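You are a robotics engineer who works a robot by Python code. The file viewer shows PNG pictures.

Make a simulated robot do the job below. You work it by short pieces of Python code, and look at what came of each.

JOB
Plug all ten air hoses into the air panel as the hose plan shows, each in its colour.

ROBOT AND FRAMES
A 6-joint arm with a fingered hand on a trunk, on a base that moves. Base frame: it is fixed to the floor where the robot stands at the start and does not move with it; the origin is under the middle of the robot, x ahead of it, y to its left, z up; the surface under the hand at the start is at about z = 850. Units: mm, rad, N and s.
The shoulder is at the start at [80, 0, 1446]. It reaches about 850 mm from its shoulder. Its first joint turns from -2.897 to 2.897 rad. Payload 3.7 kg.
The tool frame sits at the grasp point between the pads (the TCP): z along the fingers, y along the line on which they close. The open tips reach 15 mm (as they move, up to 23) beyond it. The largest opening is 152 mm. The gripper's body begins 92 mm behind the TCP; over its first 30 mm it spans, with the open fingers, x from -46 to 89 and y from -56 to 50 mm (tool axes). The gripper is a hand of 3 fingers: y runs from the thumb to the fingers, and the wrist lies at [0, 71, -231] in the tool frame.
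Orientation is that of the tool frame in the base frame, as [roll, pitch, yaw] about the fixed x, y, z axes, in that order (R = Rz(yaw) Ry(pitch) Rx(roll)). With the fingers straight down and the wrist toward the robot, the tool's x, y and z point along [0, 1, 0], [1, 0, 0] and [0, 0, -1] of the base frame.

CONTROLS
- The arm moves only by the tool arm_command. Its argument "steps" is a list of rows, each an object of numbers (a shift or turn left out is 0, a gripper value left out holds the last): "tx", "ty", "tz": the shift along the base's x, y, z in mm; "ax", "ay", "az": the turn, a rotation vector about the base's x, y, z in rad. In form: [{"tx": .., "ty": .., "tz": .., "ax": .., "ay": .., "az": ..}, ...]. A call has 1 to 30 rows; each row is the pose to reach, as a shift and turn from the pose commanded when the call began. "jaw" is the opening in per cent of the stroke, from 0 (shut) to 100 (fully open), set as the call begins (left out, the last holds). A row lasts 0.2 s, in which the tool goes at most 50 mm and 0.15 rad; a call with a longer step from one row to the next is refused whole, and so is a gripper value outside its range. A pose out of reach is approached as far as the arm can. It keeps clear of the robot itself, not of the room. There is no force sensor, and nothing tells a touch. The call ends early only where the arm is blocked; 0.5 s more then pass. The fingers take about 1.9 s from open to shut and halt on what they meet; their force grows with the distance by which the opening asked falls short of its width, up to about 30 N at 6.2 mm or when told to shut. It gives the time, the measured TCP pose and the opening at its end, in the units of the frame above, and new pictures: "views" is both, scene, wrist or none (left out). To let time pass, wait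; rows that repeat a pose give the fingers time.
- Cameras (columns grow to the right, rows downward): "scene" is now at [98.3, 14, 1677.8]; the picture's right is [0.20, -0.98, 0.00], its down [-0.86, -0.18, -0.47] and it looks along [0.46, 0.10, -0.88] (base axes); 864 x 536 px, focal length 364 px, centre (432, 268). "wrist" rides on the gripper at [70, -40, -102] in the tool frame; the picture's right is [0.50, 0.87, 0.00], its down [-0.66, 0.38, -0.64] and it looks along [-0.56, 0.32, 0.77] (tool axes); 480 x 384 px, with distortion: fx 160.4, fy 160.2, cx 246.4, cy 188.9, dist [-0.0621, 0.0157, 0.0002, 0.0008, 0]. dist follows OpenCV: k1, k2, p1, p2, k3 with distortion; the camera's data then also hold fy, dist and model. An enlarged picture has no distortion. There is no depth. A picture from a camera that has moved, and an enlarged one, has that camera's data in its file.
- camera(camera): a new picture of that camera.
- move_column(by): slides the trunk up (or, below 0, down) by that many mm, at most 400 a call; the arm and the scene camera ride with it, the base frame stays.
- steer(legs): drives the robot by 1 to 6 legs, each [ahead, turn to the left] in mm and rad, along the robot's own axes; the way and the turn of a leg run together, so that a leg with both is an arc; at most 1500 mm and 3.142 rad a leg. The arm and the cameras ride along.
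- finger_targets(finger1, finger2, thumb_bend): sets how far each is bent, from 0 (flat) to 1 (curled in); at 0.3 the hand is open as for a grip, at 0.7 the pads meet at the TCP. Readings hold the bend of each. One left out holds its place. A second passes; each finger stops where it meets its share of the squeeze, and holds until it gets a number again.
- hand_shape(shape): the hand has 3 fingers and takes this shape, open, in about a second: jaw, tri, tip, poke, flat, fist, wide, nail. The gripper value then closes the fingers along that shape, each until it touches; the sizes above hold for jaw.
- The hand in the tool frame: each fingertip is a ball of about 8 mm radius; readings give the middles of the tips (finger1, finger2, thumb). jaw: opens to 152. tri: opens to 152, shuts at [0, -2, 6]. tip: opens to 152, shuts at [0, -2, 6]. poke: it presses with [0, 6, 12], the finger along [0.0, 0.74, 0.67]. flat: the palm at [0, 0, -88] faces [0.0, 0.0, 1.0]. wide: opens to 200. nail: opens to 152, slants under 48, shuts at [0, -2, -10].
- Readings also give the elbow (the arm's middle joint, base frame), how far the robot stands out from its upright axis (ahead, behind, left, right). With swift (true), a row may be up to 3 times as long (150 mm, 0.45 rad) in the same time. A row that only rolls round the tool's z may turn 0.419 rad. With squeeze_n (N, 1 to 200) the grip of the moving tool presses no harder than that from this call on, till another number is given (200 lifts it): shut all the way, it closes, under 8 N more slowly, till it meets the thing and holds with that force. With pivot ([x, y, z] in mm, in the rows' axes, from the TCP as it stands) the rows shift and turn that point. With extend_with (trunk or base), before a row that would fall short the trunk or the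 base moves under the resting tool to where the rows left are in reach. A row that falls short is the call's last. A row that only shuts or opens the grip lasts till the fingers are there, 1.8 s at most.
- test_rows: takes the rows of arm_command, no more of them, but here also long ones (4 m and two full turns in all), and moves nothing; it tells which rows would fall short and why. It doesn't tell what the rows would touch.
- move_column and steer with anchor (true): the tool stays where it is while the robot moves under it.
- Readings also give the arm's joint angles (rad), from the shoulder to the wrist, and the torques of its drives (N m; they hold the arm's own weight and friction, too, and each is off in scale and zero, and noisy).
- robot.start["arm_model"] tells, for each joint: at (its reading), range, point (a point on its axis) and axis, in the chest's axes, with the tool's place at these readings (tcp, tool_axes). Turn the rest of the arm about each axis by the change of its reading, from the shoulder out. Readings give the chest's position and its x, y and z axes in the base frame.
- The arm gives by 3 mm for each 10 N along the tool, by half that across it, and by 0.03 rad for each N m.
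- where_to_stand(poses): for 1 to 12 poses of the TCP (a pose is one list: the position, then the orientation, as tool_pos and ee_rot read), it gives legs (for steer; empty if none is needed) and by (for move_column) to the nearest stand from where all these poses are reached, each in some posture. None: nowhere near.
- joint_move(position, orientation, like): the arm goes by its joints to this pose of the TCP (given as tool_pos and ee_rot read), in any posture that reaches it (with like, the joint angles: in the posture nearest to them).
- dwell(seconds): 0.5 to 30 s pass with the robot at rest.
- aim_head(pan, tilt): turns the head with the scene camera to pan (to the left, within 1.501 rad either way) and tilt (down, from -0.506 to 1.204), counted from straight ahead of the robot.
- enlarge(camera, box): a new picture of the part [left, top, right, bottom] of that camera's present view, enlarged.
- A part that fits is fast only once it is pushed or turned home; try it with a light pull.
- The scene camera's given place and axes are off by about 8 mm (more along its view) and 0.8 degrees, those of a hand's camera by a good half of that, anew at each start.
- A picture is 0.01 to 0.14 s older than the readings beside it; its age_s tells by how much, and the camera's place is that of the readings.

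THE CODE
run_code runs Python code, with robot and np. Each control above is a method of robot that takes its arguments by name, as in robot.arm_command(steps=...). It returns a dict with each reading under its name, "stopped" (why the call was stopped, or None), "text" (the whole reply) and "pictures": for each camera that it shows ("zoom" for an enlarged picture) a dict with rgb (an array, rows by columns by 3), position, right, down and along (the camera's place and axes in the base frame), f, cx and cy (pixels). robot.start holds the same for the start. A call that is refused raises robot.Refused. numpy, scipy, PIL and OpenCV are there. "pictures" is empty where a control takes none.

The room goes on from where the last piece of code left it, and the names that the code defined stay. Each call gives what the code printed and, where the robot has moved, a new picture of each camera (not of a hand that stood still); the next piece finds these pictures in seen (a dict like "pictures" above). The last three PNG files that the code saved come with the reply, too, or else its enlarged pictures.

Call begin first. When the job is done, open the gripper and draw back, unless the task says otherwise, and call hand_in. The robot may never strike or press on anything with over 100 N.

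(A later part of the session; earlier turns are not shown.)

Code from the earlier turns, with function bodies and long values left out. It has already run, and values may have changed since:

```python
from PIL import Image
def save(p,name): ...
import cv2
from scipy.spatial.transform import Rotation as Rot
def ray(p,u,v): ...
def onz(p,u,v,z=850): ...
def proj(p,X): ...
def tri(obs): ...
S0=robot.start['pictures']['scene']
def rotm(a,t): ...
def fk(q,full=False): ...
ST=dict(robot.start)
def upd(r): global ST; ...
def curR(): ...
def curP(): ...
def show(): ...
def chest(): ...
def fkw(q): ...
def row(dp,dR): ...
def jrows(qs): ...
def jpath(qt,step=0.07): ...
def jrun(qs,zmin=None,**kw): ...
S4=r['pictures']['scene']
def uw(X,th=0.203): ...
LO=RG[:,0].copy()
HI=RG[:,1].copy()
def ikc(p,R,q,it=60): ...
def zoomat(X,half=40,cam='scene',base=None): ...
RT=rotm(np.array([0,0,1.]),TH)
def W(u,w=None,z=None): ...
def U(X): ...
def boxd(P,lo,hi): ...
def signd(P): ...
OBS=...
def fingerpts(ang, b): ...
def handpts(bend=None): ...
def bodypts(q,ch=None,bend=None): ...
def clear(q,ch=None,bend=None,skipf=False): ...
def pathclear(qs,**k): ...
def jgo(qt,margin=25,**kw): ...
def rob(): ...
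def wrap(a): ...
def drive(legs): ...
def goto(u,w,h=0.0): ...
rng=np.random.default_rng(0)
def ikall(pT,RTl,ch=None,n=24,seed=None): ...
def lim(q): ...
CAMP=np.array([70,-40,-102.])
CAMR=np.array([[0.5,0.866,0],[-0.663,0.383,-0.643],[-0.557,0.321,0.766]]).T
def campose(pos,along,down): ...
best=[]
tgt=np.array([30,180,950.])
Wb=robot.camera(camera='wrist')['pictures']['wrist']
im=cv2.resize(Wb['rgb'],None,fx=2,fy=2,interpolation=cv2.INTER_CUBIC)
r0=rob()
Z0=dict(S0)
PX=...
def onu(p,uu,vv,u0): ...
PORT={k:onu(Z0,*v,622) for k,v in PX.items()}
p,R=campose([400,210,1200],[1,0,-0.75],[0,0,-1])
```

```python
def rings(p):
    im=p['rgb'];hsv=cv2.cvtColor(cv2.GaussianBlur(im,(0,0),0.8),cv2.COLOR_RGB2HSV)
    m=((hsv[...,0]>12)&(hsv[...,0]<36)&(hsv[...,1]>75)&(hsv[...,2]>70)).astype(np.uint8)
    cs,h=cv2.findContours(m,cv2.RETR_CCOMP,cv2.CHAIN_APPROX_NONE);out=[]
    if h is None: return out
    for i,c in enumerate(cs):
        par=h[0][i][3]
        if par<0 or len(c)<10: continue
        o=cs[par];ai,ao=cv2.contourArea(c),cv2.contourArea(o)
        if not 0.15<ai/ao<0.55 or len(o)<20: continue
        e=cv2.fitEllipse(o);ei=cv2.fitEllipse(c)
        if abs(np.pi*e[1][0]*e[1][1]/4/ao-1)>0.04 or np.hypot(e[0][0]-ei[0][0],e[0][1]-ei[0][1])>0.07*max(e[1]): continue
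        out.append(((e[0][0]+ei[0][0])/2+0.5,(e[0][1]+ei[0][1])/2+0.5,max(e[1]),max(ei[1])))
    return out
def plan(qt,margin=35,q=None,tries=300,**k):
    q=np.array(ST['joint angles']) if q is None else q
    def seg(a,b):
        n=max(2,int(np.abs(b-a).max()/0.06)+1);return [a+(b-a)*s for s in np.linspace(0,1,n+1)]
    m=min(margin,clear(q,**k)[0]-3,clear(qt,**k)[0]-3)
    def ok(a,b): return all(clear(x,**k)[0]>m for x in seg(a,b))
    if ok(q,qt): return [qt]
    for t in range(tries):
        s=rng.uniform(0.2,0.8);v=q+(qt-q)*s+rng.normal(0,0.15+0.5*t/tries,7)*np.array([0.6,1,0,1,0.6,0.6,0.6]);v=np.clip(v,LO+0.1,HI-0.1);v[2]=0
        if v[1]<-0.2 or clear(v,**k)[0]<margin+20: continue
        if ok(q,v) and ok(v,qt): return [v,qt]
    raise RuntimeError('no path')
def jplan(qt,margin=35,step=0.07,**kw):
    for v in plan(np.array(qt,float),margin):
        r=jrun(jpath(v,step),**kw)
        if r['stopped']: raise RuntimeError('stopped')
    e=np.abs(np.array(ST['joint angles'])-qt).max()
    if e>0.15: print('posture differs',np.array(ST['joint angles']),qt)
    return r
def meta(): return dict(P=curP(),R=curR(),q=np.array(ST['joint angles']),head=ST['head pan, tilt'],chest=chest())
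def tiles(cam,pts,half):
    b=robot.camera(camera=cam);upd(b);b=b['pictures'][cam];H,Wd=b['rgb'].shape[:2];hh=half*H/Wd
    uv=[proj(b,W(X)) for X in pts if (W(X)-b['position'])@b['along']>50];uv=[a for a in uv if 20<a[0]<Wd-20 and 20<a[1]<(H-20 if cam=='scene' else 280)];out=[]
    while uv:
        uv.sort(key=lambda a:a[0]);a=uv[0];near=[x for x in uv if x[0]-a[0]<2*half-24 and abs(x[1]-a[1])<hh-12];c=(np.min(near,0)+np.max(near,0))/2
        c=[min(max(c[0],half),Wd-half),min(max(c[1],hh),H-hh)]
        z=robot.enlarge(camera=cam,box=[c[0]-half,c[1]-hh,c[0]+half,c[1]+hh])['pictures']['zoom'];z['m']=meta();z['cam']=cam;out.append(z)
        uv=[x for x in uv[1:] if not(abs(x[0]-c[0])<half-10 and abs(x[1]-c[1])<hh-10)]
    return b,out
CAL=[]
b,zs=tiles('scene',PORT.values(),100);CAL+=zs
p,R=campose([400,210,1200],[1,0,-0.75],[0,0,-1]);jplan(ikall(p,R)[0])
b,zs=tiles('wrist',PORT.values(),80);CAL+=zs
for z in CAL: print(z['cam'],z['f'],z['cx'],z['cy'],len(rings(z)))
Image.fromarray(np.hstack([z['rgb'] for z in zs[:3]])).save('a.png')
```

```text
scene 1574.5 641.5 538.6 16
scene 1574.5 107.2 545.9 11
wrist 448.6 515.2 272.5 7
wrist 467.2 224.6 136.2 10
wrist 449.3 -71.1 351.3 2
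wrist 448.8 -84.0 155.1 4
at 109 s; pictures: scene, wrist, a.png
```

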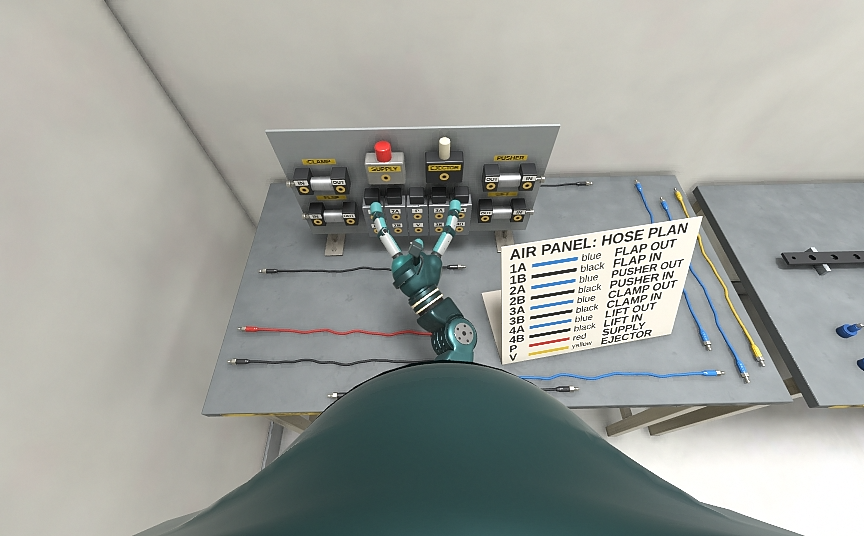

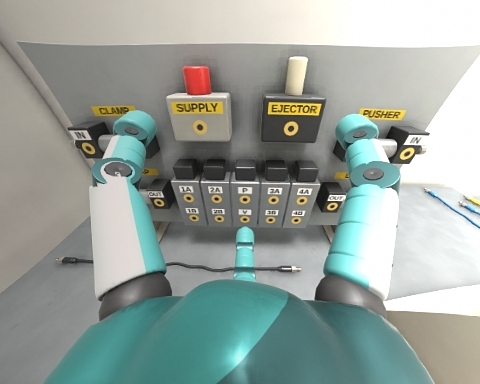

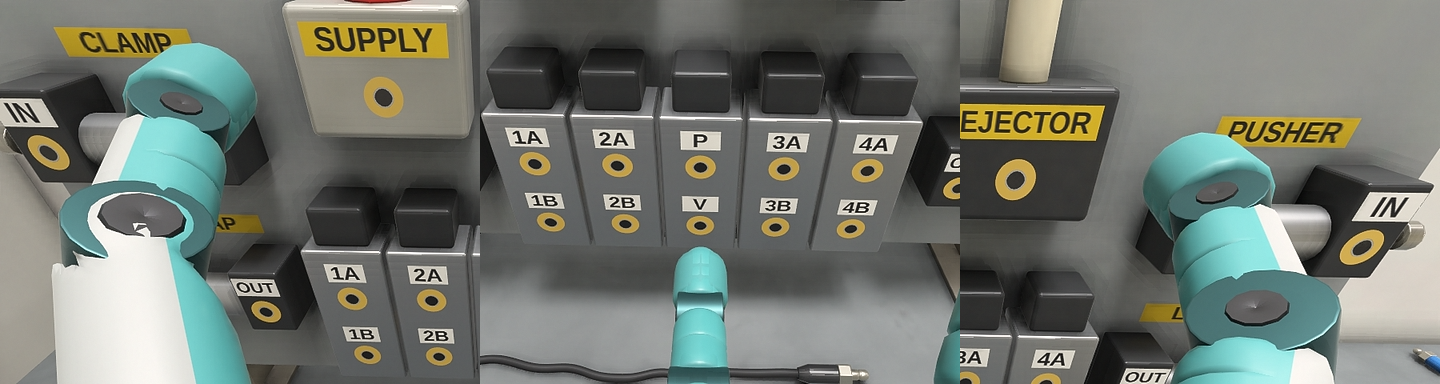

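```python
def bestik(p,R,margin=50,**k):
    qc=np.array(ST['joint angles']);c=[]
    for q in ikall(p,R):
        cl=clear(q,**k)[0]
        if cl>margin and lim(q)>0.08 and q[1]>-0.25 and abs(q[5])>0.2: c.append((np.abs(q-qc).sum(),q))
    c.sort(key=lambda a:a[0]);return c[0][1] if c else None
views=[([430,400,1170],[1,0,-0.7],[0,0,-1]),([430,330,1130],[1,0.1,-0.7],[0,-1,-1]),([420,300,1100],[1,-0.4,-0.6],[0,-1,-0.4]),([430,250,1240],[1,-0.5,-1.0],[0,-0.6,-1]),
       ([470,130,1270],[1,-0.3,-1.2],[0,0,-1]),([440,150,1240],[1,0.3,-1],[0,1,-1]),([400,300,1180],[1,0.3,-0.6],[0,1,-0.5]),([490,-30,1300],[0.6,0.2,-1],[0,0,-1]),([380,260,1040],[1,0,-0.3],[0,-0.3,-1])]
for pos,al,dn in views:
    p,R=campose(pos,al,dn);q=bestik(p,R)
    if q is None: print('skip',pos);continue
    jplan(q);b,zs=tiles('wrist',PORT.values(),80);CAL+=zs;print(pos,q.round(2),[len(rings(z)) for z in zs],ST['chest position'])
```

```text
[430, 400, 1170] [-0.52  0.11  0.    1.34 -0.26  0.54  2.21] [3, 6, 5, 0] [-89.6, 167.5, 1445.5]
skip [430, 330, 1130]
[420, 300, 1100] [ 0.13  0.08  0.    1.74  0.9  -1.39  0.15] [6, 3, 5, 0] [-89.6, 167.1, 1445.5]
[430, 250, 1240] [ 0.15 -0.04  0.    2.09  1.06 -1.05  0.77] [3, 5, 5, 3, 2] [-89.8, 167.3, 1445.5]
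skip [470, 130, 1270]
skip [440, 150, 1240]
[400, 300, 1180] [-0.75  0.16  0.    1.48 -2.06 -1.13 -1.45] [6, 8, 6] [-89.8, 167.4, 1445.5]
skip [490, -30, 1300]
skip [380, 260, 1040]
at 138 s; pictures: scene, wrist, 148_zoom.png, 149_zoom.png, 150_zoom.png
```

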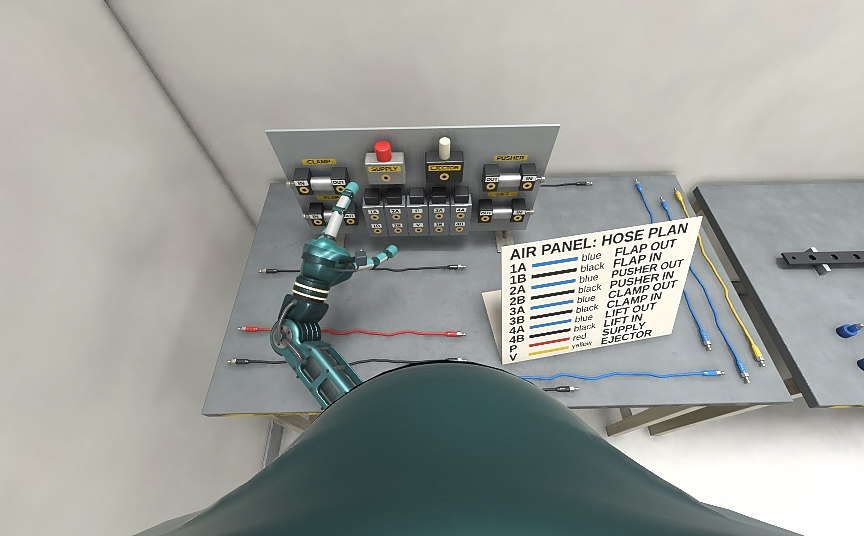

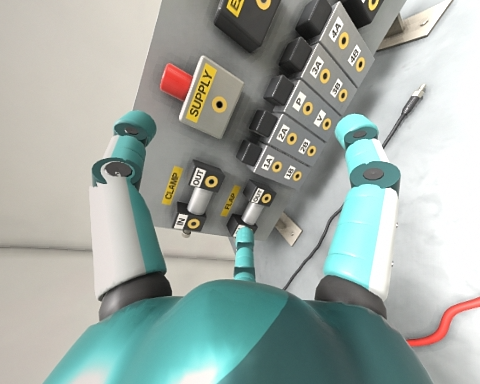

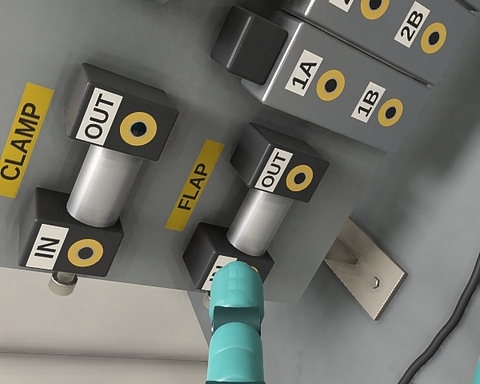

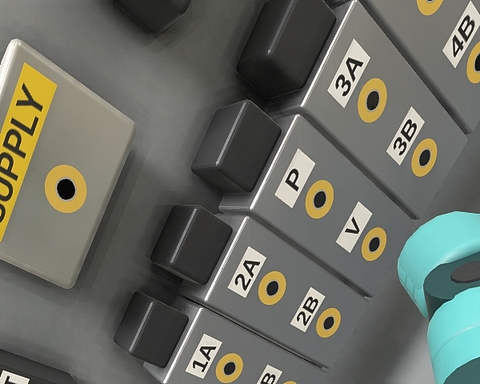

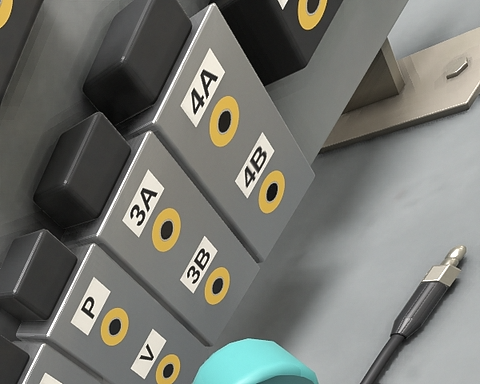

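```python
from scipy.optimize import least_squares
def camR(p): return np.array([p['right'],p['down'],p['along']],float).T
CORR={'wrist':np.zeros(6),'scene':np.zeros(6)}
def fixc(p,cam=None,x=None):
    cam=cam or p.get('cam');x=CORR[cam] if x is None else x
    Rc=Rot.from_matrix(camR(p)).as_matrix();o=dict(p);R2=Rc@Rot.from_rotvec(x[3:6]).as_matrix()
    o['position']=np.array(p['position'],float)+Rc@x[:3];o['right'],o['down'],o['along']=R2.T;return o
names=list(PORT)
def assoc(CAL,tol=16):
    obs=[]
    for i,z in enumerate(CAL):
        zf=fixc(z)
        if 'rings' not in z: z['rings']=rings(z)
        for r in z['rings']:
            o,d=ray(zf,r[0],r[1]);ds=[np.linalg.norm(np.cross(W(PORT[n])-o,d)) for n in names];j=int(np.argmin(ds))
            dist=np.linalg.norm(W(PORT[names[j]])-o)
            if ds[j]<tol and 14<r[2]*dist/z['f']<40: obs.append((i,j,r[0],r[1],r[2]))
    return obs
def bundle(CAL,obs):
    keys=[];vid=[]
    for z in CAL:
        k=(z['cam'],)+tuple(np.round(z['position'],0))
        if k not in keys: keys.append(k)
        vid.append(keys.index(k))
    P0=np.array([PORT[n] for n in names]);nv=len(keys)
    I=np.array([o[0] for o in obs]);Jx=np.array([o[1] for o in obs]);UV=np.array([o[2:4] for o in obs])
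    pos=np.array([z['position'] for z in CAL],float)[I];Rc=np.array([Rot.from_matrix(camR(z)).as_matrix() for z in CAL])[I]
    f=np.array([z['f'] for z in CAL])[I];cc=np.array([[z['cx'],z['cy']] for z in CAL])[I];isw=np.array([z['cam']=='wrist' for z in CAL])[I];V=np.array(vid)[I]
    def rp(x):
        Pt=x[:60].reshape(20,3)@RT.T;dv=x[72:].reshape(nv,6);d=np.where(isw[:,None],x[60:66],x[66:72])+dv[V]
        c=np.einsum('nji,nj->ni',Rc,Pt[Jx]-pos)-d[:,:3];c=Rot.from_rotvec(-d[:,3:]).apply(c)
        return cc+f[:,None]*c[:,:2]/c[:,2:]-UV
    def res(x):
        dv=x[72:].reshape(nv,6);Pt=x[:60].reshape(20,3)
        return np.r_[rp(x).ravel()/0.4,(dv/np.array([.4]*3+[.002]*3)).ravel(),x[60:66]/np.array([4]*3+[.01]*3),x[66:72]/np.array([8]*3+[.015]*3),(Pt-P0).ravel()/30]
    s=least_squares(res,np.r_[P0.ravel(),CORR['wrist'],CORR['scene'],np.zeros(nv*6)],loss='soft_l1',x_scale='jac')
    x=s.x;cov=np.linalg.inv(s.jac.T@s.jac)
    return x,rp(x),np.sqrt(np.diag(cov))
for tol in (16,6):
    obs=assoc(CAL,tol);x,e,sd=bundle(CAL,obs)
    for j,n in enumerate(names): PORT[n]=x[3*j:3*j+3]
    CORR['wrist']=x[60:66];CORR['scene']=x[66:72]
    print(len(obs),np.sqrt((e**2).mean()),np.abs(e).max())
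print(CORR,sd[60:72]);print(x[72:].reshape(-1,6)*np.array([1,1,1,1000,1000,1000]))
for j,n in enumerate(names): print(n,PORT[n].round(1),sd[3*j:3*j+3].round(1),sum(o[1]==j for o in obs))
```

```text
110 0.08761028443235755 0.6131335455672797
110 0.08791570160775761 0.6133676358942637
{'wrist': array([ 0.901,  2.004, -2.419, -0.   ,  0.   , -0.01 ]), 'scene': array([-1.734,  1.747, -6.886, -0.009, -0.003,  0.02 ])} [0.507 0.873 2.25  0.002 0.002 0.004 2.091 2.206 2.935 0.003 0.003 0.004]
[[-0.004  0.004 -0.013 -0.136 -0.049  0.215]
 [ 0.097 -0.095  0.343  2.363  0.389  0.518]
 [ 0.239  0.327  0.003 -1.647  1.915  0.882]
 [-0.116 -0.214 -0.043 -0.02  -0.339  1.013]
 [ 0.044 -0.007 -0.056 -0.196 -0.774 -1.527]
 [-0.269  0.053 -0.209 -0.051 -0.754 -1.669]]
CLAMP IN [ 624.2  453.6 1104.9] [2.5 0.8 1. ] 4
CLAMP OUT [ 623.3  373.5 1104.5] [2.4 0.6 1. ] 3
FLAP IN [624.2 454.  994.7] [2.9 1.  2. ] 2
FLAP OUT [623.3 374.  994.4] [2.4 0.6 1.1] 5
SUPPLY [ 622.1  270.3 1135.2] [2.3 0.5 1. ] 4
EJECTOR [ 620.7  146.2 1134.6] [2.3 0.7 1.2] 6
PUSHER OUT [ 619.2   43.3 1103.4] [2.3 0.9 1.4] 3
PUSHER IN [ 618.6  -36.8 1102.8] [2.3 1.2 1.6] 3
LIFT OUT [619.6  43.7 993. ] [2.3 1.  1.6] 3
LIFT IN [615.  -35.  997.1] [18.6  7.2 22.5] 1
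1A [ 622.6  312.9 1007.1] [2.3 0.5 1.1] 11
2A [ 622.   260.8 1006.9] [2.3 0.5 1.1] 9
P [ 621.4  208.8 1006.8] [2.3 0.6 1.2] 8
3A [ 620.8  156.7 1006.5] [2.3 0.6 1.3] 7
4A [ 620.3  104.6 1006.3] [2.3 0.8 1.4] 6
1B [622.6 313.1 954. ] [2.4 0.6 1.2] 8
2B [622.  261.  953.8] [2.3 0.6 1.2] 8
V [621.3 209.  953.8] [2.4 0.6 1.4] 7
3B [620.8 157.  953.4] [2.3 0.7 1.4] 6
4B [620.2 104.9 953.2] [2.3 0.8 1.5] 6
at 138 s; pictures: none, as the robot has not moved
```

```python
PW={k:W(v) for k,v in PORT.items()}
TH=0.1916;RT=rotm(np.array([0,0,1.]),TH)
c=U(PW['P']);print(c,U(PW['CLAMP IN']),U(PW['PUSHER IN']));U0,W0c=c[0],c[1]
LAY={'CLAMP IN':(245,1103.9),'CLAMP OUT':(165,1103.9),'FLAP IN':(245,993.8),'FLAP OUT':(165,993.8),'SUPPLY':(62,1134.9),'EJECTOR':(-62,1134.9),'PUSHER OUT':(-165,1103.9),'PUSHER IN':(-245,1103.9),'LIFT OUT':(-165,993.8),'LIFT IN':(-245,993.8)}
for n,y in zip(('1','2','','3','4'),(104,52,0,-52,-104)):
    LAY[n+'A' if n else 'P']=(y,1006.7);LAY[n+'B' if n else 'V']=(y,953.6)
PORT={k:np.array([U0,W0c+LAY[k][0],LAY[k][1]]) for k in names}
OBS['parts']=([U0,W0c-300,915],[690,W0c+300,1215]);OBS['plate']=([668,W0c-305,850],[690,W0c+305,1245]);OBS['table']=([214,-624,800],[915,682,850])
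def cam(name): 
    r=upd(robot.camera(camera=name));p=r['pictures'][name];p['cam']=name;return fixc(p)
def zoom(name,XT,half,base=None):
    p=base or cam(name);u,v=proj(p,W(XT));H,Wd=p['rgb'].shape[:2];hh=half*H/Wd
    u=min(max(u,half),Wd-half);v=min(max(v,hh),H-hh)
    z=robot.enlarge(camera=name,box=[float(u-half),float(v-hh),float(u+half),float(v+hh)])['pictures']['zoom'];z['cam']=name;return fixc(z)
def tz(p,u,v,z=858): return U(onz(p,u,v,z))
S4['cam']='scene';S4f=fixc(S4)
print('sign',tz(S4f,406,241,1112),tz(S4f,623,211,1112),tz(S4f,600,329,850))
FV=np.array([np.cos(np.pi/6),0.5,0]);ZV=np.array([0,0,1.]);SV=np.cross(ZV,FV)
PINCH=np.array([0,0,6.])-9*FV
def graspR(psi,tilt=np.radians(33),roll=0):
    d=np.array([np.cos(psi),np.sin(psi),0]);up=np.array([0,0,1.])
    z=d*np.sin(tilt)-up*np.cos(tilt);f=d*np.cos(tilt)+up*np.sin(tilt)
    R=np.array([f,np.cross(z,f),z]).T@np.array([FV,SV,ZV]);return rotm(d,roll)@R
def toolT(): return U(curP()),RT.T@curR()
upd(robot.finger_targets(finger1=1.0,finger2=0.56,thumb_bend=0.56));upd(robot.dwell(seconds=1.5));print(ST['fingertips'])
s=cam('scene');print(tz(s,464,267),tz(s,444,268),tz(s,259,271))
R=graspR(-np.pi/2);X=np.array([560,130,940.])
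for q in ikall(X-R@PINCH,R): print(q.round(2),round(lim(q),2),clear(q))
```

```text
[ 618.936  215.832 1006.763] [ 619.037  460.663 1104.867] [ 618.996  -29.748 1102.844]
sign [ 452.923   49.024 1112.   ] [ 514.873 -365.631 1112.   ] [ 366.375 -392.107  850.   ]
[[-19.5, -11.4, -41.8], [-31.5, 18.6, 7.4], [-0.4, -29.3, 1.6]]
[565.574  97.944 858.   ] [563.803 151.828 858.   ] [567.262 650.43  858.   ]
[-0.09  0.57  0.    1.08 -0.22 -1.08  2.57] 0.43 (-35.3, 'parts', 44)
at 141 s; pictures: scene, wrist
```

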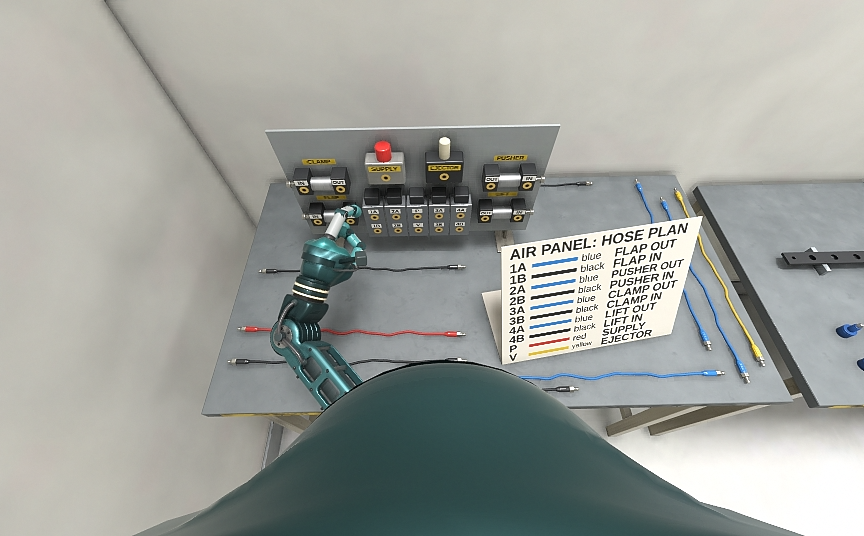

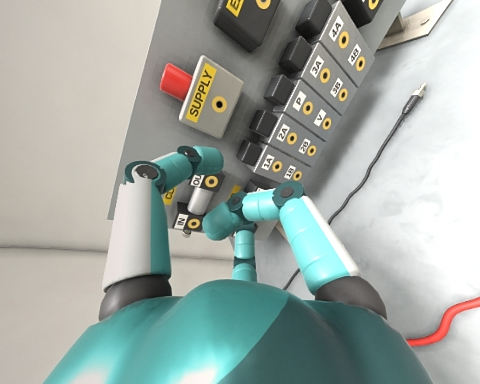

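```python
def fing(wait=1.0,**k):
    r=upd(robot.finger_targets(**k))
    if wait: r=upd(robot.dwell(seconds=wait))
    return np.array(r['fingertips'])
upd(robot.dwell(seconds=3));print(ST['bend'],ST['fingertips'])
for k in [dict(thumb_bend=0.56),dict(thumb_bend=0.6),dict(finger2=0.6),dict(thumb_bend=0.64,finger2=0.64),dict(thumb_bend=0.55,finger2=0.55),dict(finger1=0.9),dict(thumb_bend=0.64,finger2=0.64),dict(thumb_bend=0.55,finger2=0.55),dict(finger1=1.0),dict(thumb_bend=0.64,finger2=0.64)]:
    t=fing(**k);print(k,ST['bend'],t.tolist(),round(np.linalg.norm(t[1]-t[2]),1))
```

```text
[1.0, 0.56, 0.57] [[-19.2, -11.0, -46.6], [-31.5, 18.6, 7.4], [0.1, -26.0, 0.1]]
{'thumb_bend': 0.56} [1.0, 0.56, 0.57] [[-19.2, -11.0, -46.6], [-31.5, 18.6, 7.4], [0.1, -26.0, 0.1]] 55.1
{'thumb_bend': 0.6} [1.0, 0.56, 0.61] [[-19.2, -11.0, -46.6], [-31.5, 18.6, 7.4], [0.1, -19.7, 0.5]] 50.1
{'finger2': 0.6} [1.0, 0.6, 0.61] [[-19.2, -11.0, -46.6], [-23.6, 14.1, 5.6], [-0.4, -20.1, 1.0]] 41.6
{'thumb_bend': 0.64, 'finger2': 0.64} [1.0, 0.64, 0.65] [[-19.2, -11.0, -46.6], [-17.1, 9.7, 6.7], [-0.1, -12.7, 0.3]] 28.8
{'thumb_bend': 0.55, 'finger2': 0.55} [1.0, 0.55, 0.56] [[-19.2, -11.0, -46.6], [-32.3, 18.2, 5.7], [0.0, -28.3, 0.0]] 56.9
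{'finger1': 0.9} [0.9, 0.55, 0.56] [[-16.6, -9.1, -27.8], [-32.3, 18.2, 5.7], [0.0, -28.3, 0.0]] 56.9
{'thumb_bend': 0.64, 'finger2': 0.64} [0.9, 0.64, 0.65] [[-16.6, -9.1, -27.8], [-17.5, 9.7, 6.4], [0.5, -13.4, 0.6]] 29.9
{'thumb_bend': 0.55, 'finger2': 0.55} [0.9, 0.55, 0.56] [[-16.6, -9.1, -27.8], [-31.8, 19.7, 5.2], [0.2, -29.1, -0.4]] 58.6
{'finger1': 1.0} [1.0, 0.55, 0.56] [[-18.3, -10.8, -46.9], [-31.8, 19.7, 5.2], [0.2, -29.1, -0.4]] 58.6
{'thumb_bend': 0.64, 'finger2': 0.64} [1.0, 0.64, 0.65] [[-18.3, -10.8, -46.9], [-17.9, 10.7, 5.5], [-0.2, -13.6, 1.2]] 30.4
at 163 s; pictures: scene, wrist
```

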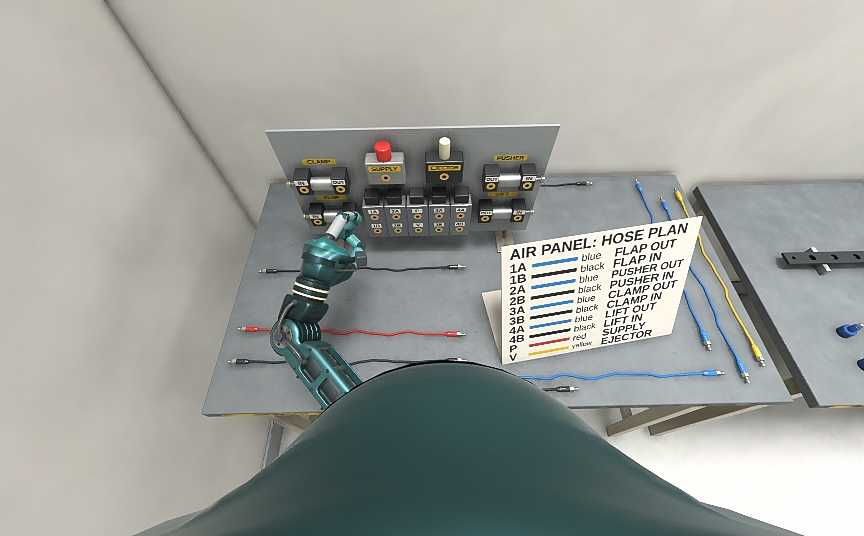

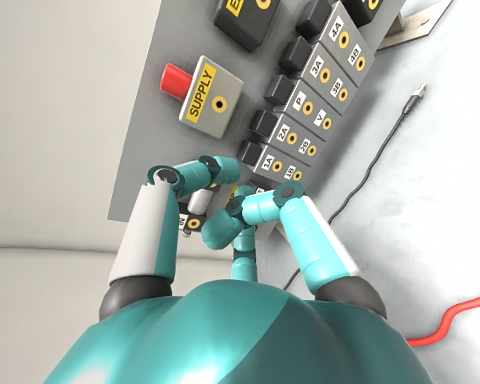

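```python
TT=np.array([0,-15.5,0.7]);TF=np.array([-15.8,9.1,6.1])
def setpinch(TT,TF):
    global PINCH,SV,ZV,FV
    PINCH=(TT+TF)/2;SV=(TF-TT)/np.linalg.norm(TF-TT);ZV=np.array([0,0,1.])-SV*SV[2];ZV/=np.linalg.norm(ZV);FV=np.cross(SV,ZV)
setpinch(TT,TF);print(PINCH,SV,ZV,FV)
SIGN=dict(BL=np.array([306,30,850.]),BR=np.array([366,-392,850.]),TL=np.array([455,50,1114.]))
def chat(u,w,h=0,z=1446): return W(u,w,z),rotm(np.array([0,0,1.]),TH+h)
BP=[1.0,0.64,0.64]
def handpts(bend=None):
    b=bend if bend is not None else ST['bend']
    H=fingerpts(np.pi/6,b[0])+fingerpts(5*np.pi/6,b[1])+fingerpts(-np.pi/2,b[2])
    H+=[[0,-5,-125,50],[0,-30,-108,26],[25,18,-108,28],[-25,18,-108,28],[0,8,-152,42],[0,28,-180,36],[0,50,-205,38],[74,-43,-110,20],[55,-32,-115,14]]
    return np.array(H,float)
def reach(X,R,ch,seed):
    c,C=ch;p=C.T@(W(X-R@PINCH)-c);q,e=ikc(p,C.T@RT@R,seed,80);return q,e
for ch_ in [(-50,182,0,1446),(0,216,0,1446),(30,216,0,1446),(0,216,0,1380)]:
  for tilt in (30,):
    ch=chat(*ch_);out=[]
    for n in ('CLAMP IN','SUPPLY','PUSHER IN','FLAP IN','1B','4B','LIFT OUT','LIFT IN'):
        R=graspR(0,np.radians(tilt));q,e=reach(PORT[n]-[25,0,0],R,ch,np.array([0,0.6,0,1.3,0.6,-1.4,1.3]))
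        print(ch_,tilt,n,q.round(2),round(e,1),round(lim(q),2),clear(q,ch,BP),clear(q,ch,BP,skipf=True))
```

```text
[-7.9 -3.2  3.4] [-0.531  0.827  0.182] [ 0.098 -0.153  0.983] [0.841 0.54  0.   ]
(-50, 182, 0, 1446) 30 CLAMP IN [-0.5   0.93  0.    1.01  0.29 -1.63  1.49] 0.0 0.38 (6.6, 'parts', 12) (18.0, 'parts', 39)
(-50, 182, 0, 1446) 30 SUPPLY [-0.17  0.78  0.    1.47  0.42 -2.01  1.32] 2.2 0.0 (5.5, 'parts', 12) (22.7, 'parts', 44)
(-50, 182, 0, 1446) 30 PUSHER IN [ 0.44  0.87  0.    1.15  0.47 -2.01  0.7 ] 9.1 0.0 (2.0, 'parts', 12) (8.6, 'parts', 44)
(-50, 182, 0, 1446) 30 FLAP IN [-0.5   0.91  0.    0.66  0.3  -1.26  1.38] 0.0 0.62 (6.6, 'parts', 12) (17.9, 'parts', 39)
(-50, 182, 0, 1446) 30 1B [-0.25  0.66  0.    1.01  0.36 -1.44  1.17] 0.0 0.57 (6.7, 'parts', 12) (12.7, 'parts', 44)
(-50, 182, 0, 1446) 30 4B [ 0.17  0.62  0.    1.07  0.42 -1.62  0.79] 0.0 0.38 (6.7, 'parts', 12) (12.7, 'parts', 44)
(-50, 182, 0, 1446) 30 LIFT OUT [ 0.29  0.68  0.    1.11  0.43 -1.76  0.72] 0.0 0.24 (6.6, 'parts', 12) (12.6, 'parts', 44)
(-50, 182, 0, 1446) 30 LIFT IN [ 0.44  0.8   0.    0.87  0.43 -1.71  0.54] 0.0 0.29 (6.6, 'parts', 12) (12.7, 'parts', 44)
(0, 216, 0, 1446) 30 CLAMP IN [-0.49  0.74  0.    1.43  0.3  -1.84  1.55] 0.0 0.16 (6.6, 'parts', 12) (18.0, 'parts', 39)
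(0, 216, 0, 1446) 30 SUPPLY [-0.11  0.65  0.    1.76  0.48 -2.01  1.36] 58.0 0.0 (-20.4, 'parts', 12) (26.8, 'parts', 37)
(0, 216, 0, 1446) 30 PUSHER IN [ 0.54  0.78  0.    1.36  0.51 -2.01  0.67] 57.6 0.0 (-19.9, 'parts', 12) (-7.7, 'parts', 44)
(0, 216, 0, 1446) 30 FLAP IN [-0.49  0.63  0.    1.2   0.29 -1.52  1.45] 0.0 0.48 (6.6, 'parts', 12) (17.9, 'parts', 39)
(0, 216, 0, 1446) 30 1B [-0.2   0.45  0.    1.37  0.37 -1.6   1.18] 0.0 0.41 (6.6, 'parts', 12) (12.6, 'parts', 44)
(0, 216, 0, 1446) 30 4B [ 0.27  0.48  0.    1.33  0.43 -1.77  0.75] 0.0 0.24 (6.6, 'parts', 12) (12.6, 'parts', 44)
(0, 216, 0, 1446) 30 LIFT OUT [ 0.39  0.56  0.    1.34  0.45 -1.9   0.68] 0.0 0.11 (6.6, 'parts', 12) (12.6, 'parts', 44)
(0, 216, 0, 1446) 30 LIFT IN [ 0.54  0.68  0.    1.1   0.43 -1.86  0.5 ] 0.0 0.14 (6.7, 'parts', 12) (12.7, 'parts', 44)
(30, 216, 0, 1446) 30 CLAMP IN [-0.52  0.67  0.    1.58  0.3  -1.91  1.59] 0.0 0.1 (6.6, 'parts', 12) (18.0, 'parts', 39)
(30, 216, 0, 1446) 30 SUPPLY [-0.11  0.59  0.    1.91  0.51 -2.01  1.41] 83.1 0.0 (-31.0, 'parts', 36) (26.5, 'parts', 37)
(30, 216, 0, 1446) 30 PUSHER IN [ 0.58  0.71  0.    1.52  0.55 -2.01  0.7 ] 90.2 0.0 (-34.7, 'parts', 36) (-0.7, 'parts', 44)
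(30, 216, 0, 1446) 30 FLAP IN [-0.52  0.54  0.    1.36  0.28 -1.59  1.5 ] 0.0 0.42 (6.6, 'parts', 12) (17.9, 'parts', 39)
(30, 216, 0, 1446) 30 1B [-0.22  0.36  0.    1.52  0.37 -1.65  1.22] 0.0 0.36 (6.6, 'parts', 12) (12.6, 'parts', 44)
(30, 216, 0, 1446) 30 4B [ 0.29  0.38  0.    1.48  0.44 -1.83  0.76] 0.0 0.18 (6.6, 'parts', 12) (12.6, 'parts', 44)
(30, 216, 0, 1446) 30 LIFT OUT [ 0.42  0.47  0.    1.49  0.46 -1.97  0.69] 0.0 0.04 (6.6, 'parts', 12) (12.6, 'parts', 44)
(30, 216, 0, 1446) 30 LIFT IN [ 0.57  0.59  0.    1.27  0.44 -1.95  0.5 ] 0.0 0.06 (6.7, 'parts', 12) (12.7, 'parts', 44)
(0, 216, 0, 1380) 30 CLAMP IN [-0.49  0.84  0.    1.49  0.32 -2.    1.6 ] 0.0 0.0 (6.6, 'parts', 12) (18.0, 'parts', 39)
(0, 216, 0, 1380) 30 SUPPLY [-0.09  0.8   0.    1.81  0.57 -2.01  1.48] 117.3 0.0 (-42.0, 'parts', 36) (31.5, 'parts', 37)
(0, 216, 0, 1380) 30 PUSHER IN [ 0.55  0.89  0.    1.44  0.59 -2.01  0.79] 114.7 0.0 (-43.8, 'parts', 35) (4.3, 'parts', 37)
(0, 216, 0, 1380) 30 FLAP IN [-0.49  0.68  0.    1.36  0.3  -1.73  1.51] 0.0 0.28 (6.6, 'parts', 12) (17.9, 'parts', 39)
(0, 216, 0, 1380) 30 1B [-0.2   0.5   0.    1.54  0.38 -1.81  1.26] 0.0 0.2 (6.6, 'parts', 12) (12.6, 'parts', 44)
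(0, 216, 0, 1380) 30 4B [ 0.27  0.52  0.    1.51  0.46 -1.97  0.86] 0.0 0.04 (6.6, 'parts', 12) (12.6, 'parts', 44)
(0, 216, 0, 1380) 30 LIFT OUT [ 0.39  0.62  0.    1.49  0.49 -2.01  0.79] 28.3 0.0 (-7.7, 'parts', 12) (0.2, 'parts', 44)
(0, 216, 0, 1380) 30 LIFT IN [ 0.54  0.73  0.    1.27  0.47 -2.01  0.6 ] 16.6 0.0 (-1.5, 'parts', 12) (5.5, 'parts', 44)
at 163 s; pictures: none, as the robot has not moved
```

```python
def pin():
    p,R=toolT();return p+R@PINCH,R
def cpath(X,R,step,rstep=0.08):
    X0,R0=pin();rv=Rot.from_matrix(R@R0.T).as_rotvec()
    n=max(1,int(np.ceil(max(np.linalg.norm(X-X0)/step,np.linalg.norm(rv)/rstep))))
    out=[]
    for s in np.linspace(0,1,n+1)[1:]:
        Rs=Rot.from_rotvec(rv*s).as_matrix()@R0;out.append((X0+(X-X0)*s-Rs@PINCH,Rs))
    return out
def track(poses,q=None,ch=None):
    q=np.array(ST['joint angles']) if q is None else q;c,C=ch or chest();qs=[]
    for p,R in poses:
        q2,e=ikc(C.T@(W(p)-c),C.T@RT@R,q,40)
        assert e<1.0,('unreachable',p.round(),q2.round(2),e)
        assert np.abs(q2-q).max()<0.6,('jump',q.round(2),q2.round(2))
        q=q2;qs.append(q)
    return qs
def runposes(poses,**kw):
    for i in range(0,len(poses),30):
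        p0,R0=toolT()
        r=upd(robot.arm_command(steps=[row(RT@(p-p0),RT@R@R0.T@RT.T) for p,R in poses[i:i+30]],**kw))
        if r['stopped']: raise RuntimeError(r['stopped'])
    return r
def cgo(X,R=None,step=25,margin=8,fmargin=None,rstep=0.08,**kw):
    X=np.array(X,float);R=toolT()[1] if R is None else R
    poses=cpath(X,R,step,rstep);qs=track(poses)
    c=pathclear(qs,skipf=True);assert c[0]>margin,('body too near',c)
    c=pathclear(qs);assert c[0]>(margin if fmargin is None else fmargin),('finger too near',c)
    return runposes(poses,**kw)
def nudge(d,n=1,**kw):
    d=RT@np.array(d,float);r=upd(robot.arm_command(steps=[row(d*(i+1)/n,np.eye(3)) for i in range(n)],**kw))
    if r['stopped']: raise RuntimeError(r['stopped'])
    return r
def pgo(X,R,margin=25,**kw):
    q=bestik(np.array(X,float)-R@PINCH,R,margin);assert q is not None,'no ik';jplan(q,**kw);cgo(X,R)
rad=np.radians
fing(finger2=0.6,thumb_bend=0.58)
pgo([530,135,930],graspR(0,rad(42)));show();print(pin()[0])
za=zoom('wrist',[565,125,857],40)
```

```text
{'time': 173.7, 'tool_pos': [497.8, 238.1, 937.2], 'ee_rot': [2.57, -0.512, 0.849], 'opening': 38.8, 'bend': [1.0, 0.6, 0.59], 'joint angles': [0.157, 0.26, 0.0, 1.501, 0.459, -1.497, 0.749], 'robot x, y, heading': [-86.9, 167.8, 0.19], 'chest position': [-89.4, 167.3, 1445.5], 'stopped': None}
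[529.84  136.787 929.328]
at 174 s; pictures: scene, wrist, 184_zoom.png
```

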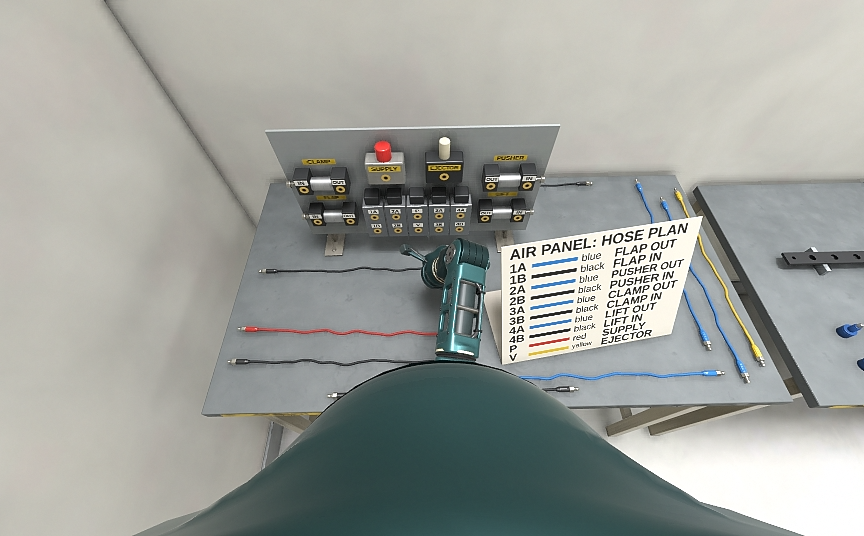

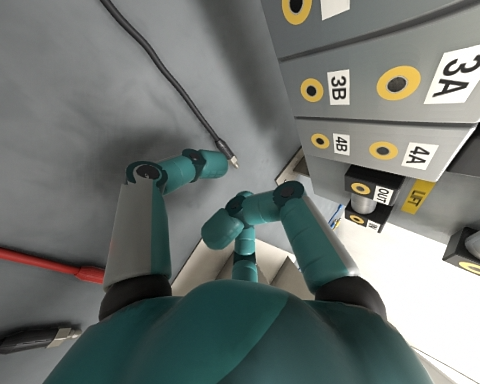

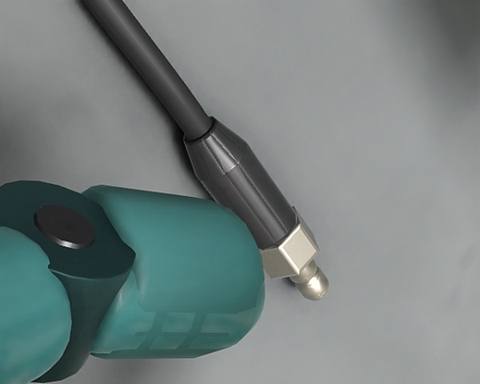

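```python
cgo([515,100,915],margin=5)
zb=zoom('wrist',[565,125,857],40)
def grid(z,name,s=2):
    im=cv2.resize(z['rgb'],None,fx=s,fy=s,interpolation=cv2.INTER_CUBIC);Image.fromarray(im).save(name);return im
grid(za,'a.png');grid(zb,'b.png');print(clear(np.array(ST['joint angles'])))
```

```text
(14.3, 'sign', 20)
at 175 s; pictures: scene, wrist, a.png, b.png
```

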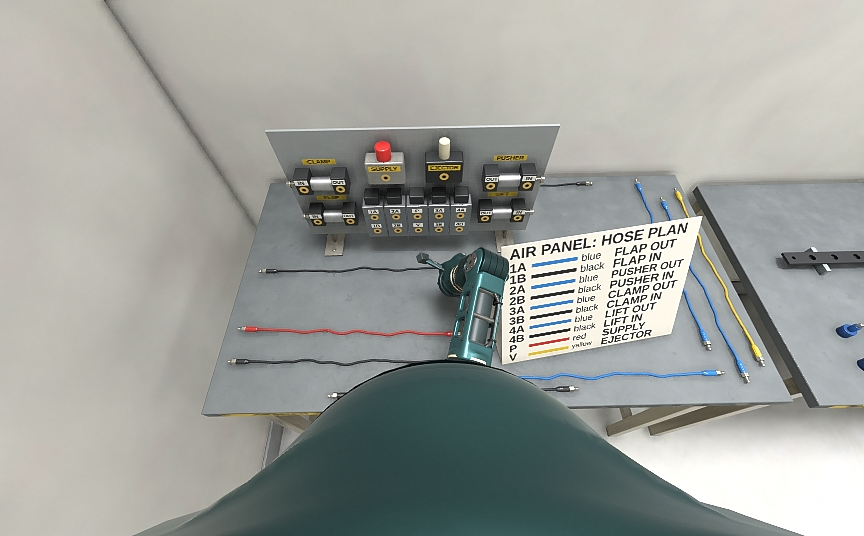

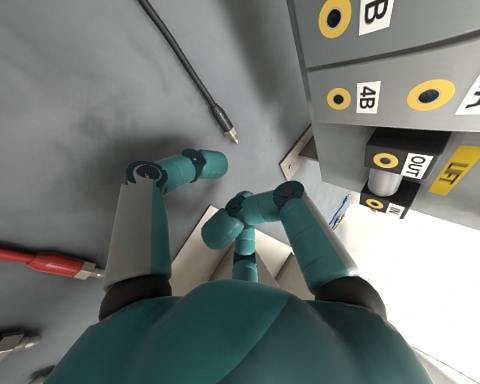

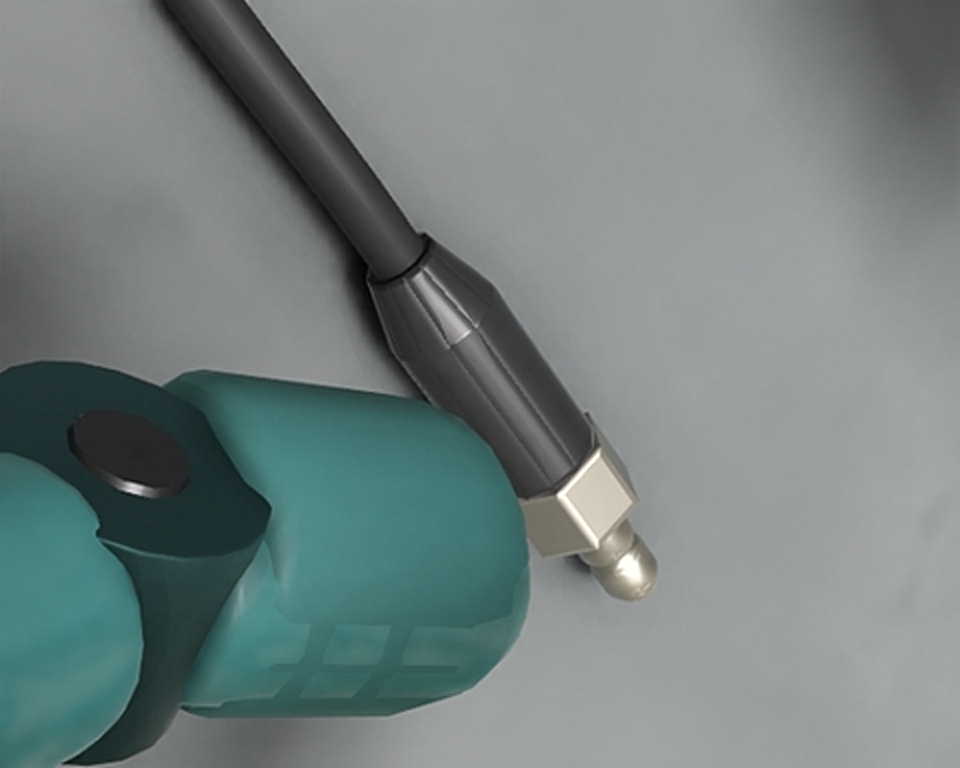

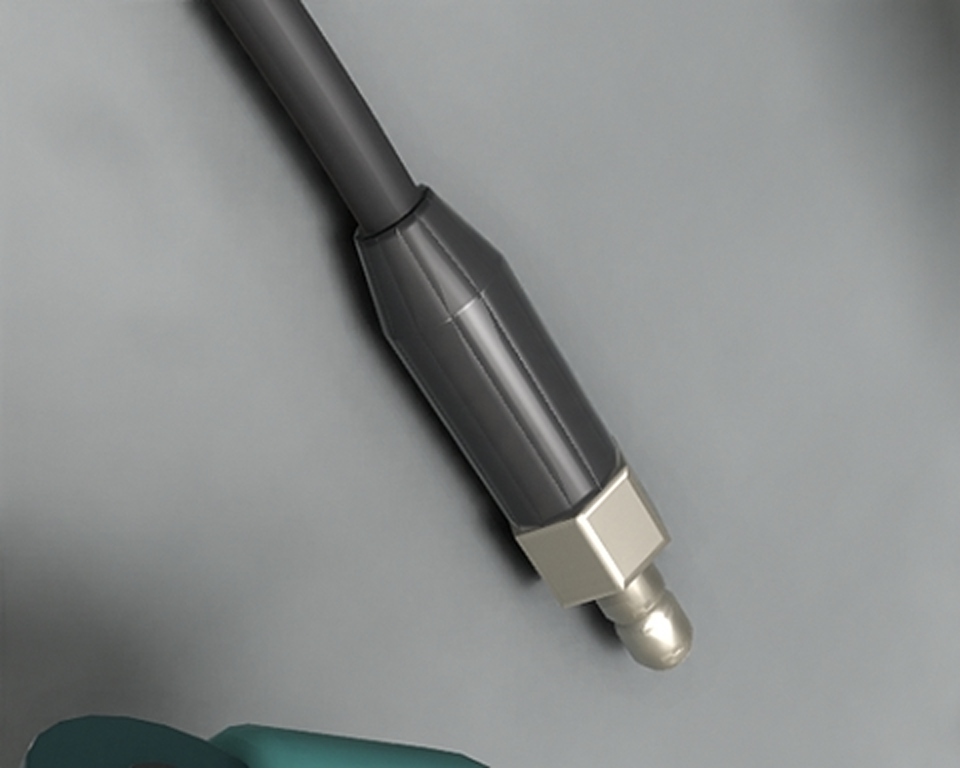

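```python
for n,a,b in [('rear',(398,255),(392,208)),('shoulderTop',(472,332),(480,292)),('hexRear',(556,494),(579,517)),('hexFront',(596,545),(622,588)),('hexRear2',(600,446),(626,468)),('hexFront2',(637,502),(668,541)),('ball',(626,567),(657,634))]:
    X,e=tri([(za,a[0]/2,a[1]/2),(zb,b[0]/2,b[1]/2)]);print(n,U(X).round(1),e)
for n,a,b in [('rear',(357,232),(428,186)),('sleeve',(385,336),(500,252)),('sleeve2',(511,518),(620,440)),('nipple',(622,648),(692,622)),('hose',(357,222),(416,184))]:
    A=tz(zb,a[0]/2,a[1]/2,857.5);B=tz(zb,b[0]/2,b[1]/2,857.5);print(n,((A+B)/2).round(1),np.linalg.norm(A-B).round(1))
print(tz(zb,677/2,665/2,857.5),U(zb['position']))
```

```text
rear [566.3 142.7 857.4] [0.4, 0.4]
shoulderTop [564.3 136.1 867. ] [0.5, 0.5]
hexRear [562.1 114.  864.3] [0.5, 0.5]
hexFront [562.5 105.  863.5] [0.4, 0.4]
hexRear2 [570.  113.1 863. ] [0.3, 0.3]
hexFront2 [569.4 105.  863.9] [0.3, 0.3]
ball [566.5  94.4 856.4] [0.4, 0.4]
rear [566.7 142.4 857.5] 8.3
sleeve [566.4 134.4 857.5] 14.3
sleeve2 [567.  113.9 857.5] 14.8
nipple [566.3  94.6 857.5] 9.4
hose [566.5 143.1 857.5] 6.8
[566.361  90.403 857.5  ] [ 488.196  190.997 1016.196]
at 175 s; pictures: none, as the robot has not moved
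```

```python
cgo([540,128,915],margin=5)
fing(finger2=0.655,thumb_bend=0.63);print(ST['fingertips'])
cgo([592,128,890],margin=5,fmargin=3)
cgo([592,128,862],step=10,margin=5,fmargin=2);print(pin()[0])
save(cam('wrist'),'a.png')
cgo([480,135,862],step=8,margin=5,fmargin=1);print(pin()[0])
cgo([490,135,930],margin=5,fmargin=0)
```

```text
[[-18.3, -10.8, -46.9], [-15.0, 8.6, 5.7], [-0.1, -14.6, -0.8]]
Traceback (most recent call last):
  File "code33", line 4, in <module>
    cgo([592,128,862],step=10,margin=5,fmargin=2);print(pin()[0])
    ~~~^^^^^^^^^^^^^^^^^^^^^^^^^^^^^^^^^^^^^^^^^^
  File "code30", line 28, in cgo
    c=pathclear(qs);assert c[0]>(margin if fmargin is None else fmargin),('finger too near',c)
                           ^^^^^^^^^^^^^^^^^^^^^^^^^^^^^^^^^^^^^^^^^^^^^
AssertionError: ('finger too near', (-2.0, 'table', 36))
at 178 s; pictures: scene, wrist
```

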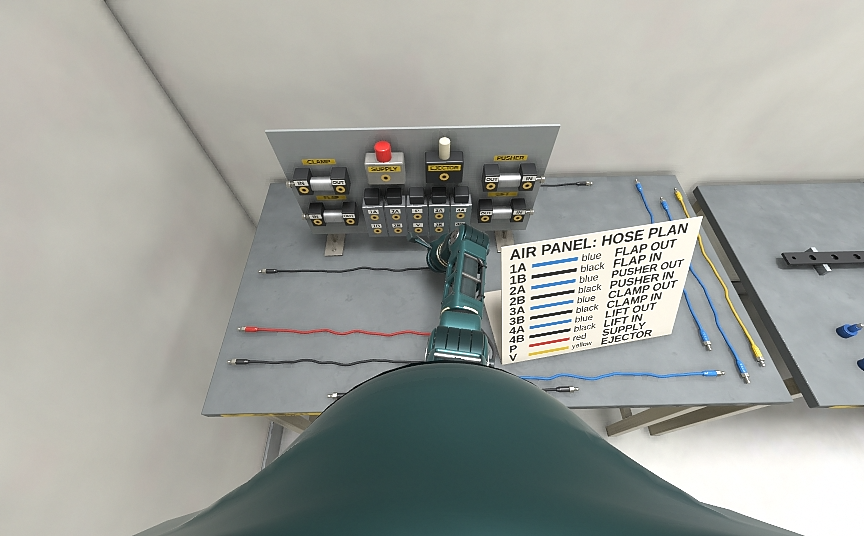

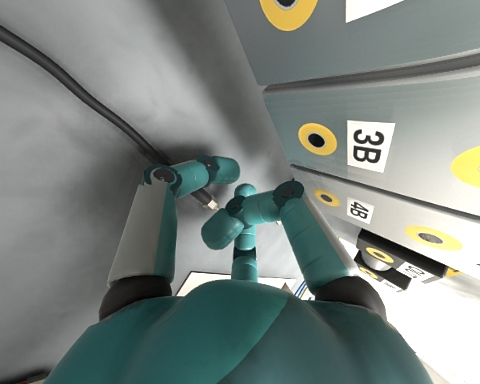

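```python
def handpts(bend=None):
    b=bend if bend is not None else ST['bend']
    tips=ST['fingertips'] if bend is None else [None,TF,TT];H=[]
    for i,a in enumerate((np.pi/6,5*np.pi/6,-np.pi/2)):
        f=np.array(fingerpts(a,b[i]))
        if tips[i] is not None: f[:,:3]+=np.outer([0,0,0,.1,.3,.5,.7,.85,1],np.array(tips[i])-f[-1,:3])
        H+=f.tolist()
    H+=[[0,-5,-125,50],[0,-30,-108,26],[25,18,-108,28],[-25,18,-108,28],[0,8,-152,42],[0,28,-180,36],[0,50,-205,38],[74,-43,-110,20],[55,-32,-115,14]]
    return np.array(H,float)
def tipsT():
    p,R=toolT();return p+np.array(ST['fingertips'])@R.T
print(tipsT())
cgo([592,128,862],step=10,margin=5,fmargin=0);print(tipsT())
save(cam('wrist'),'a.png')
cgo([480,135,862],step=8,margin=5,fmargin=-1);print(pin()[0])
cgo([490,135,930],margin=5,fmargin=-1)
```

```text
[[548.878 135.032 918.625]
 [591.618 111.508 890.806]
 [590.562 139.793 891.967]]
[[552.387 137.57  889.833]
 [595.203 114.069 862.111]
 [594.116 142.353 863.248]]
[478.912 135.753 863.932]
at 184 s; pictures: scene, wrist, a.png
```

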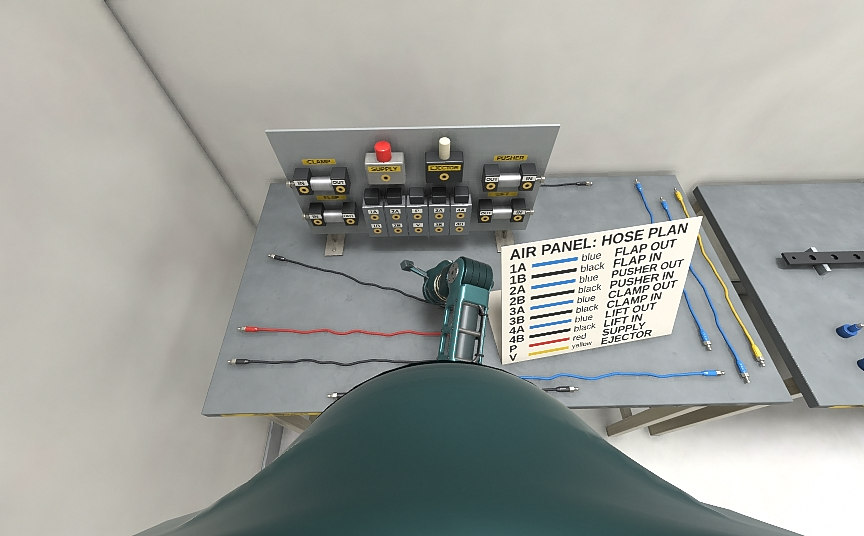

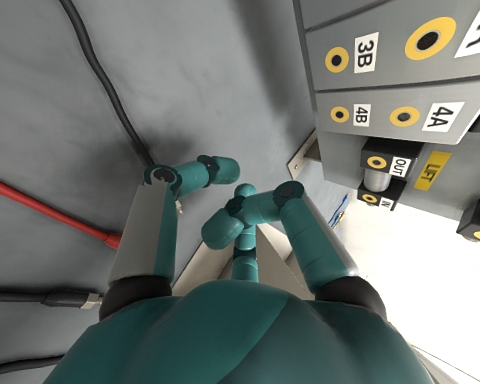

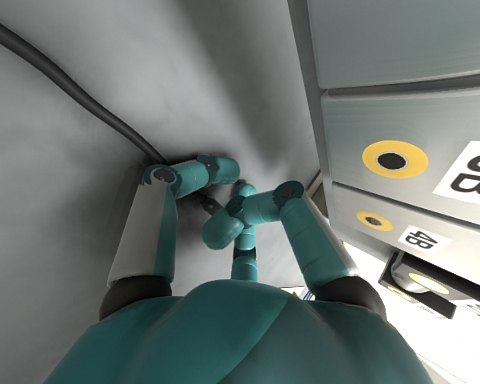

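```python
w=seen['wrist'];w['cam']='wrist';w=fixc(w);print(tz(w,180,210,857),tz(w,152,163,854))
fing(finger2=0.59,thumb_bend=0.56)
cgo([470,170,960])
pgo([455,135,915],graspR(rad(-100),rad(38)));show()
za=zoom('wrist',[455,125,857],40);grid(za,'a.png')
```

```text
[434.297 112.511 857.   ] [456.629 171.203 854.   ]
{'time': 194.1, 'tool_pos': [423.3, 213.8, 922.7], 'ee_rot': [2.614, -0.455, -0.921], 'opening': 38.4, 'bend': [1.0, 0.59, 0.57], 'joint angles': [-0.15, 0.443, 0.0, 1.19, -0.379, -1.332, 2.826], 'robot x, y, heading': [-86.9, 167.8, 0.19], 'chest position': [-89.8, 167.2, 1445.5], 'stopped': None}
at 194 s; pictures: scene, wrist, a.png
```

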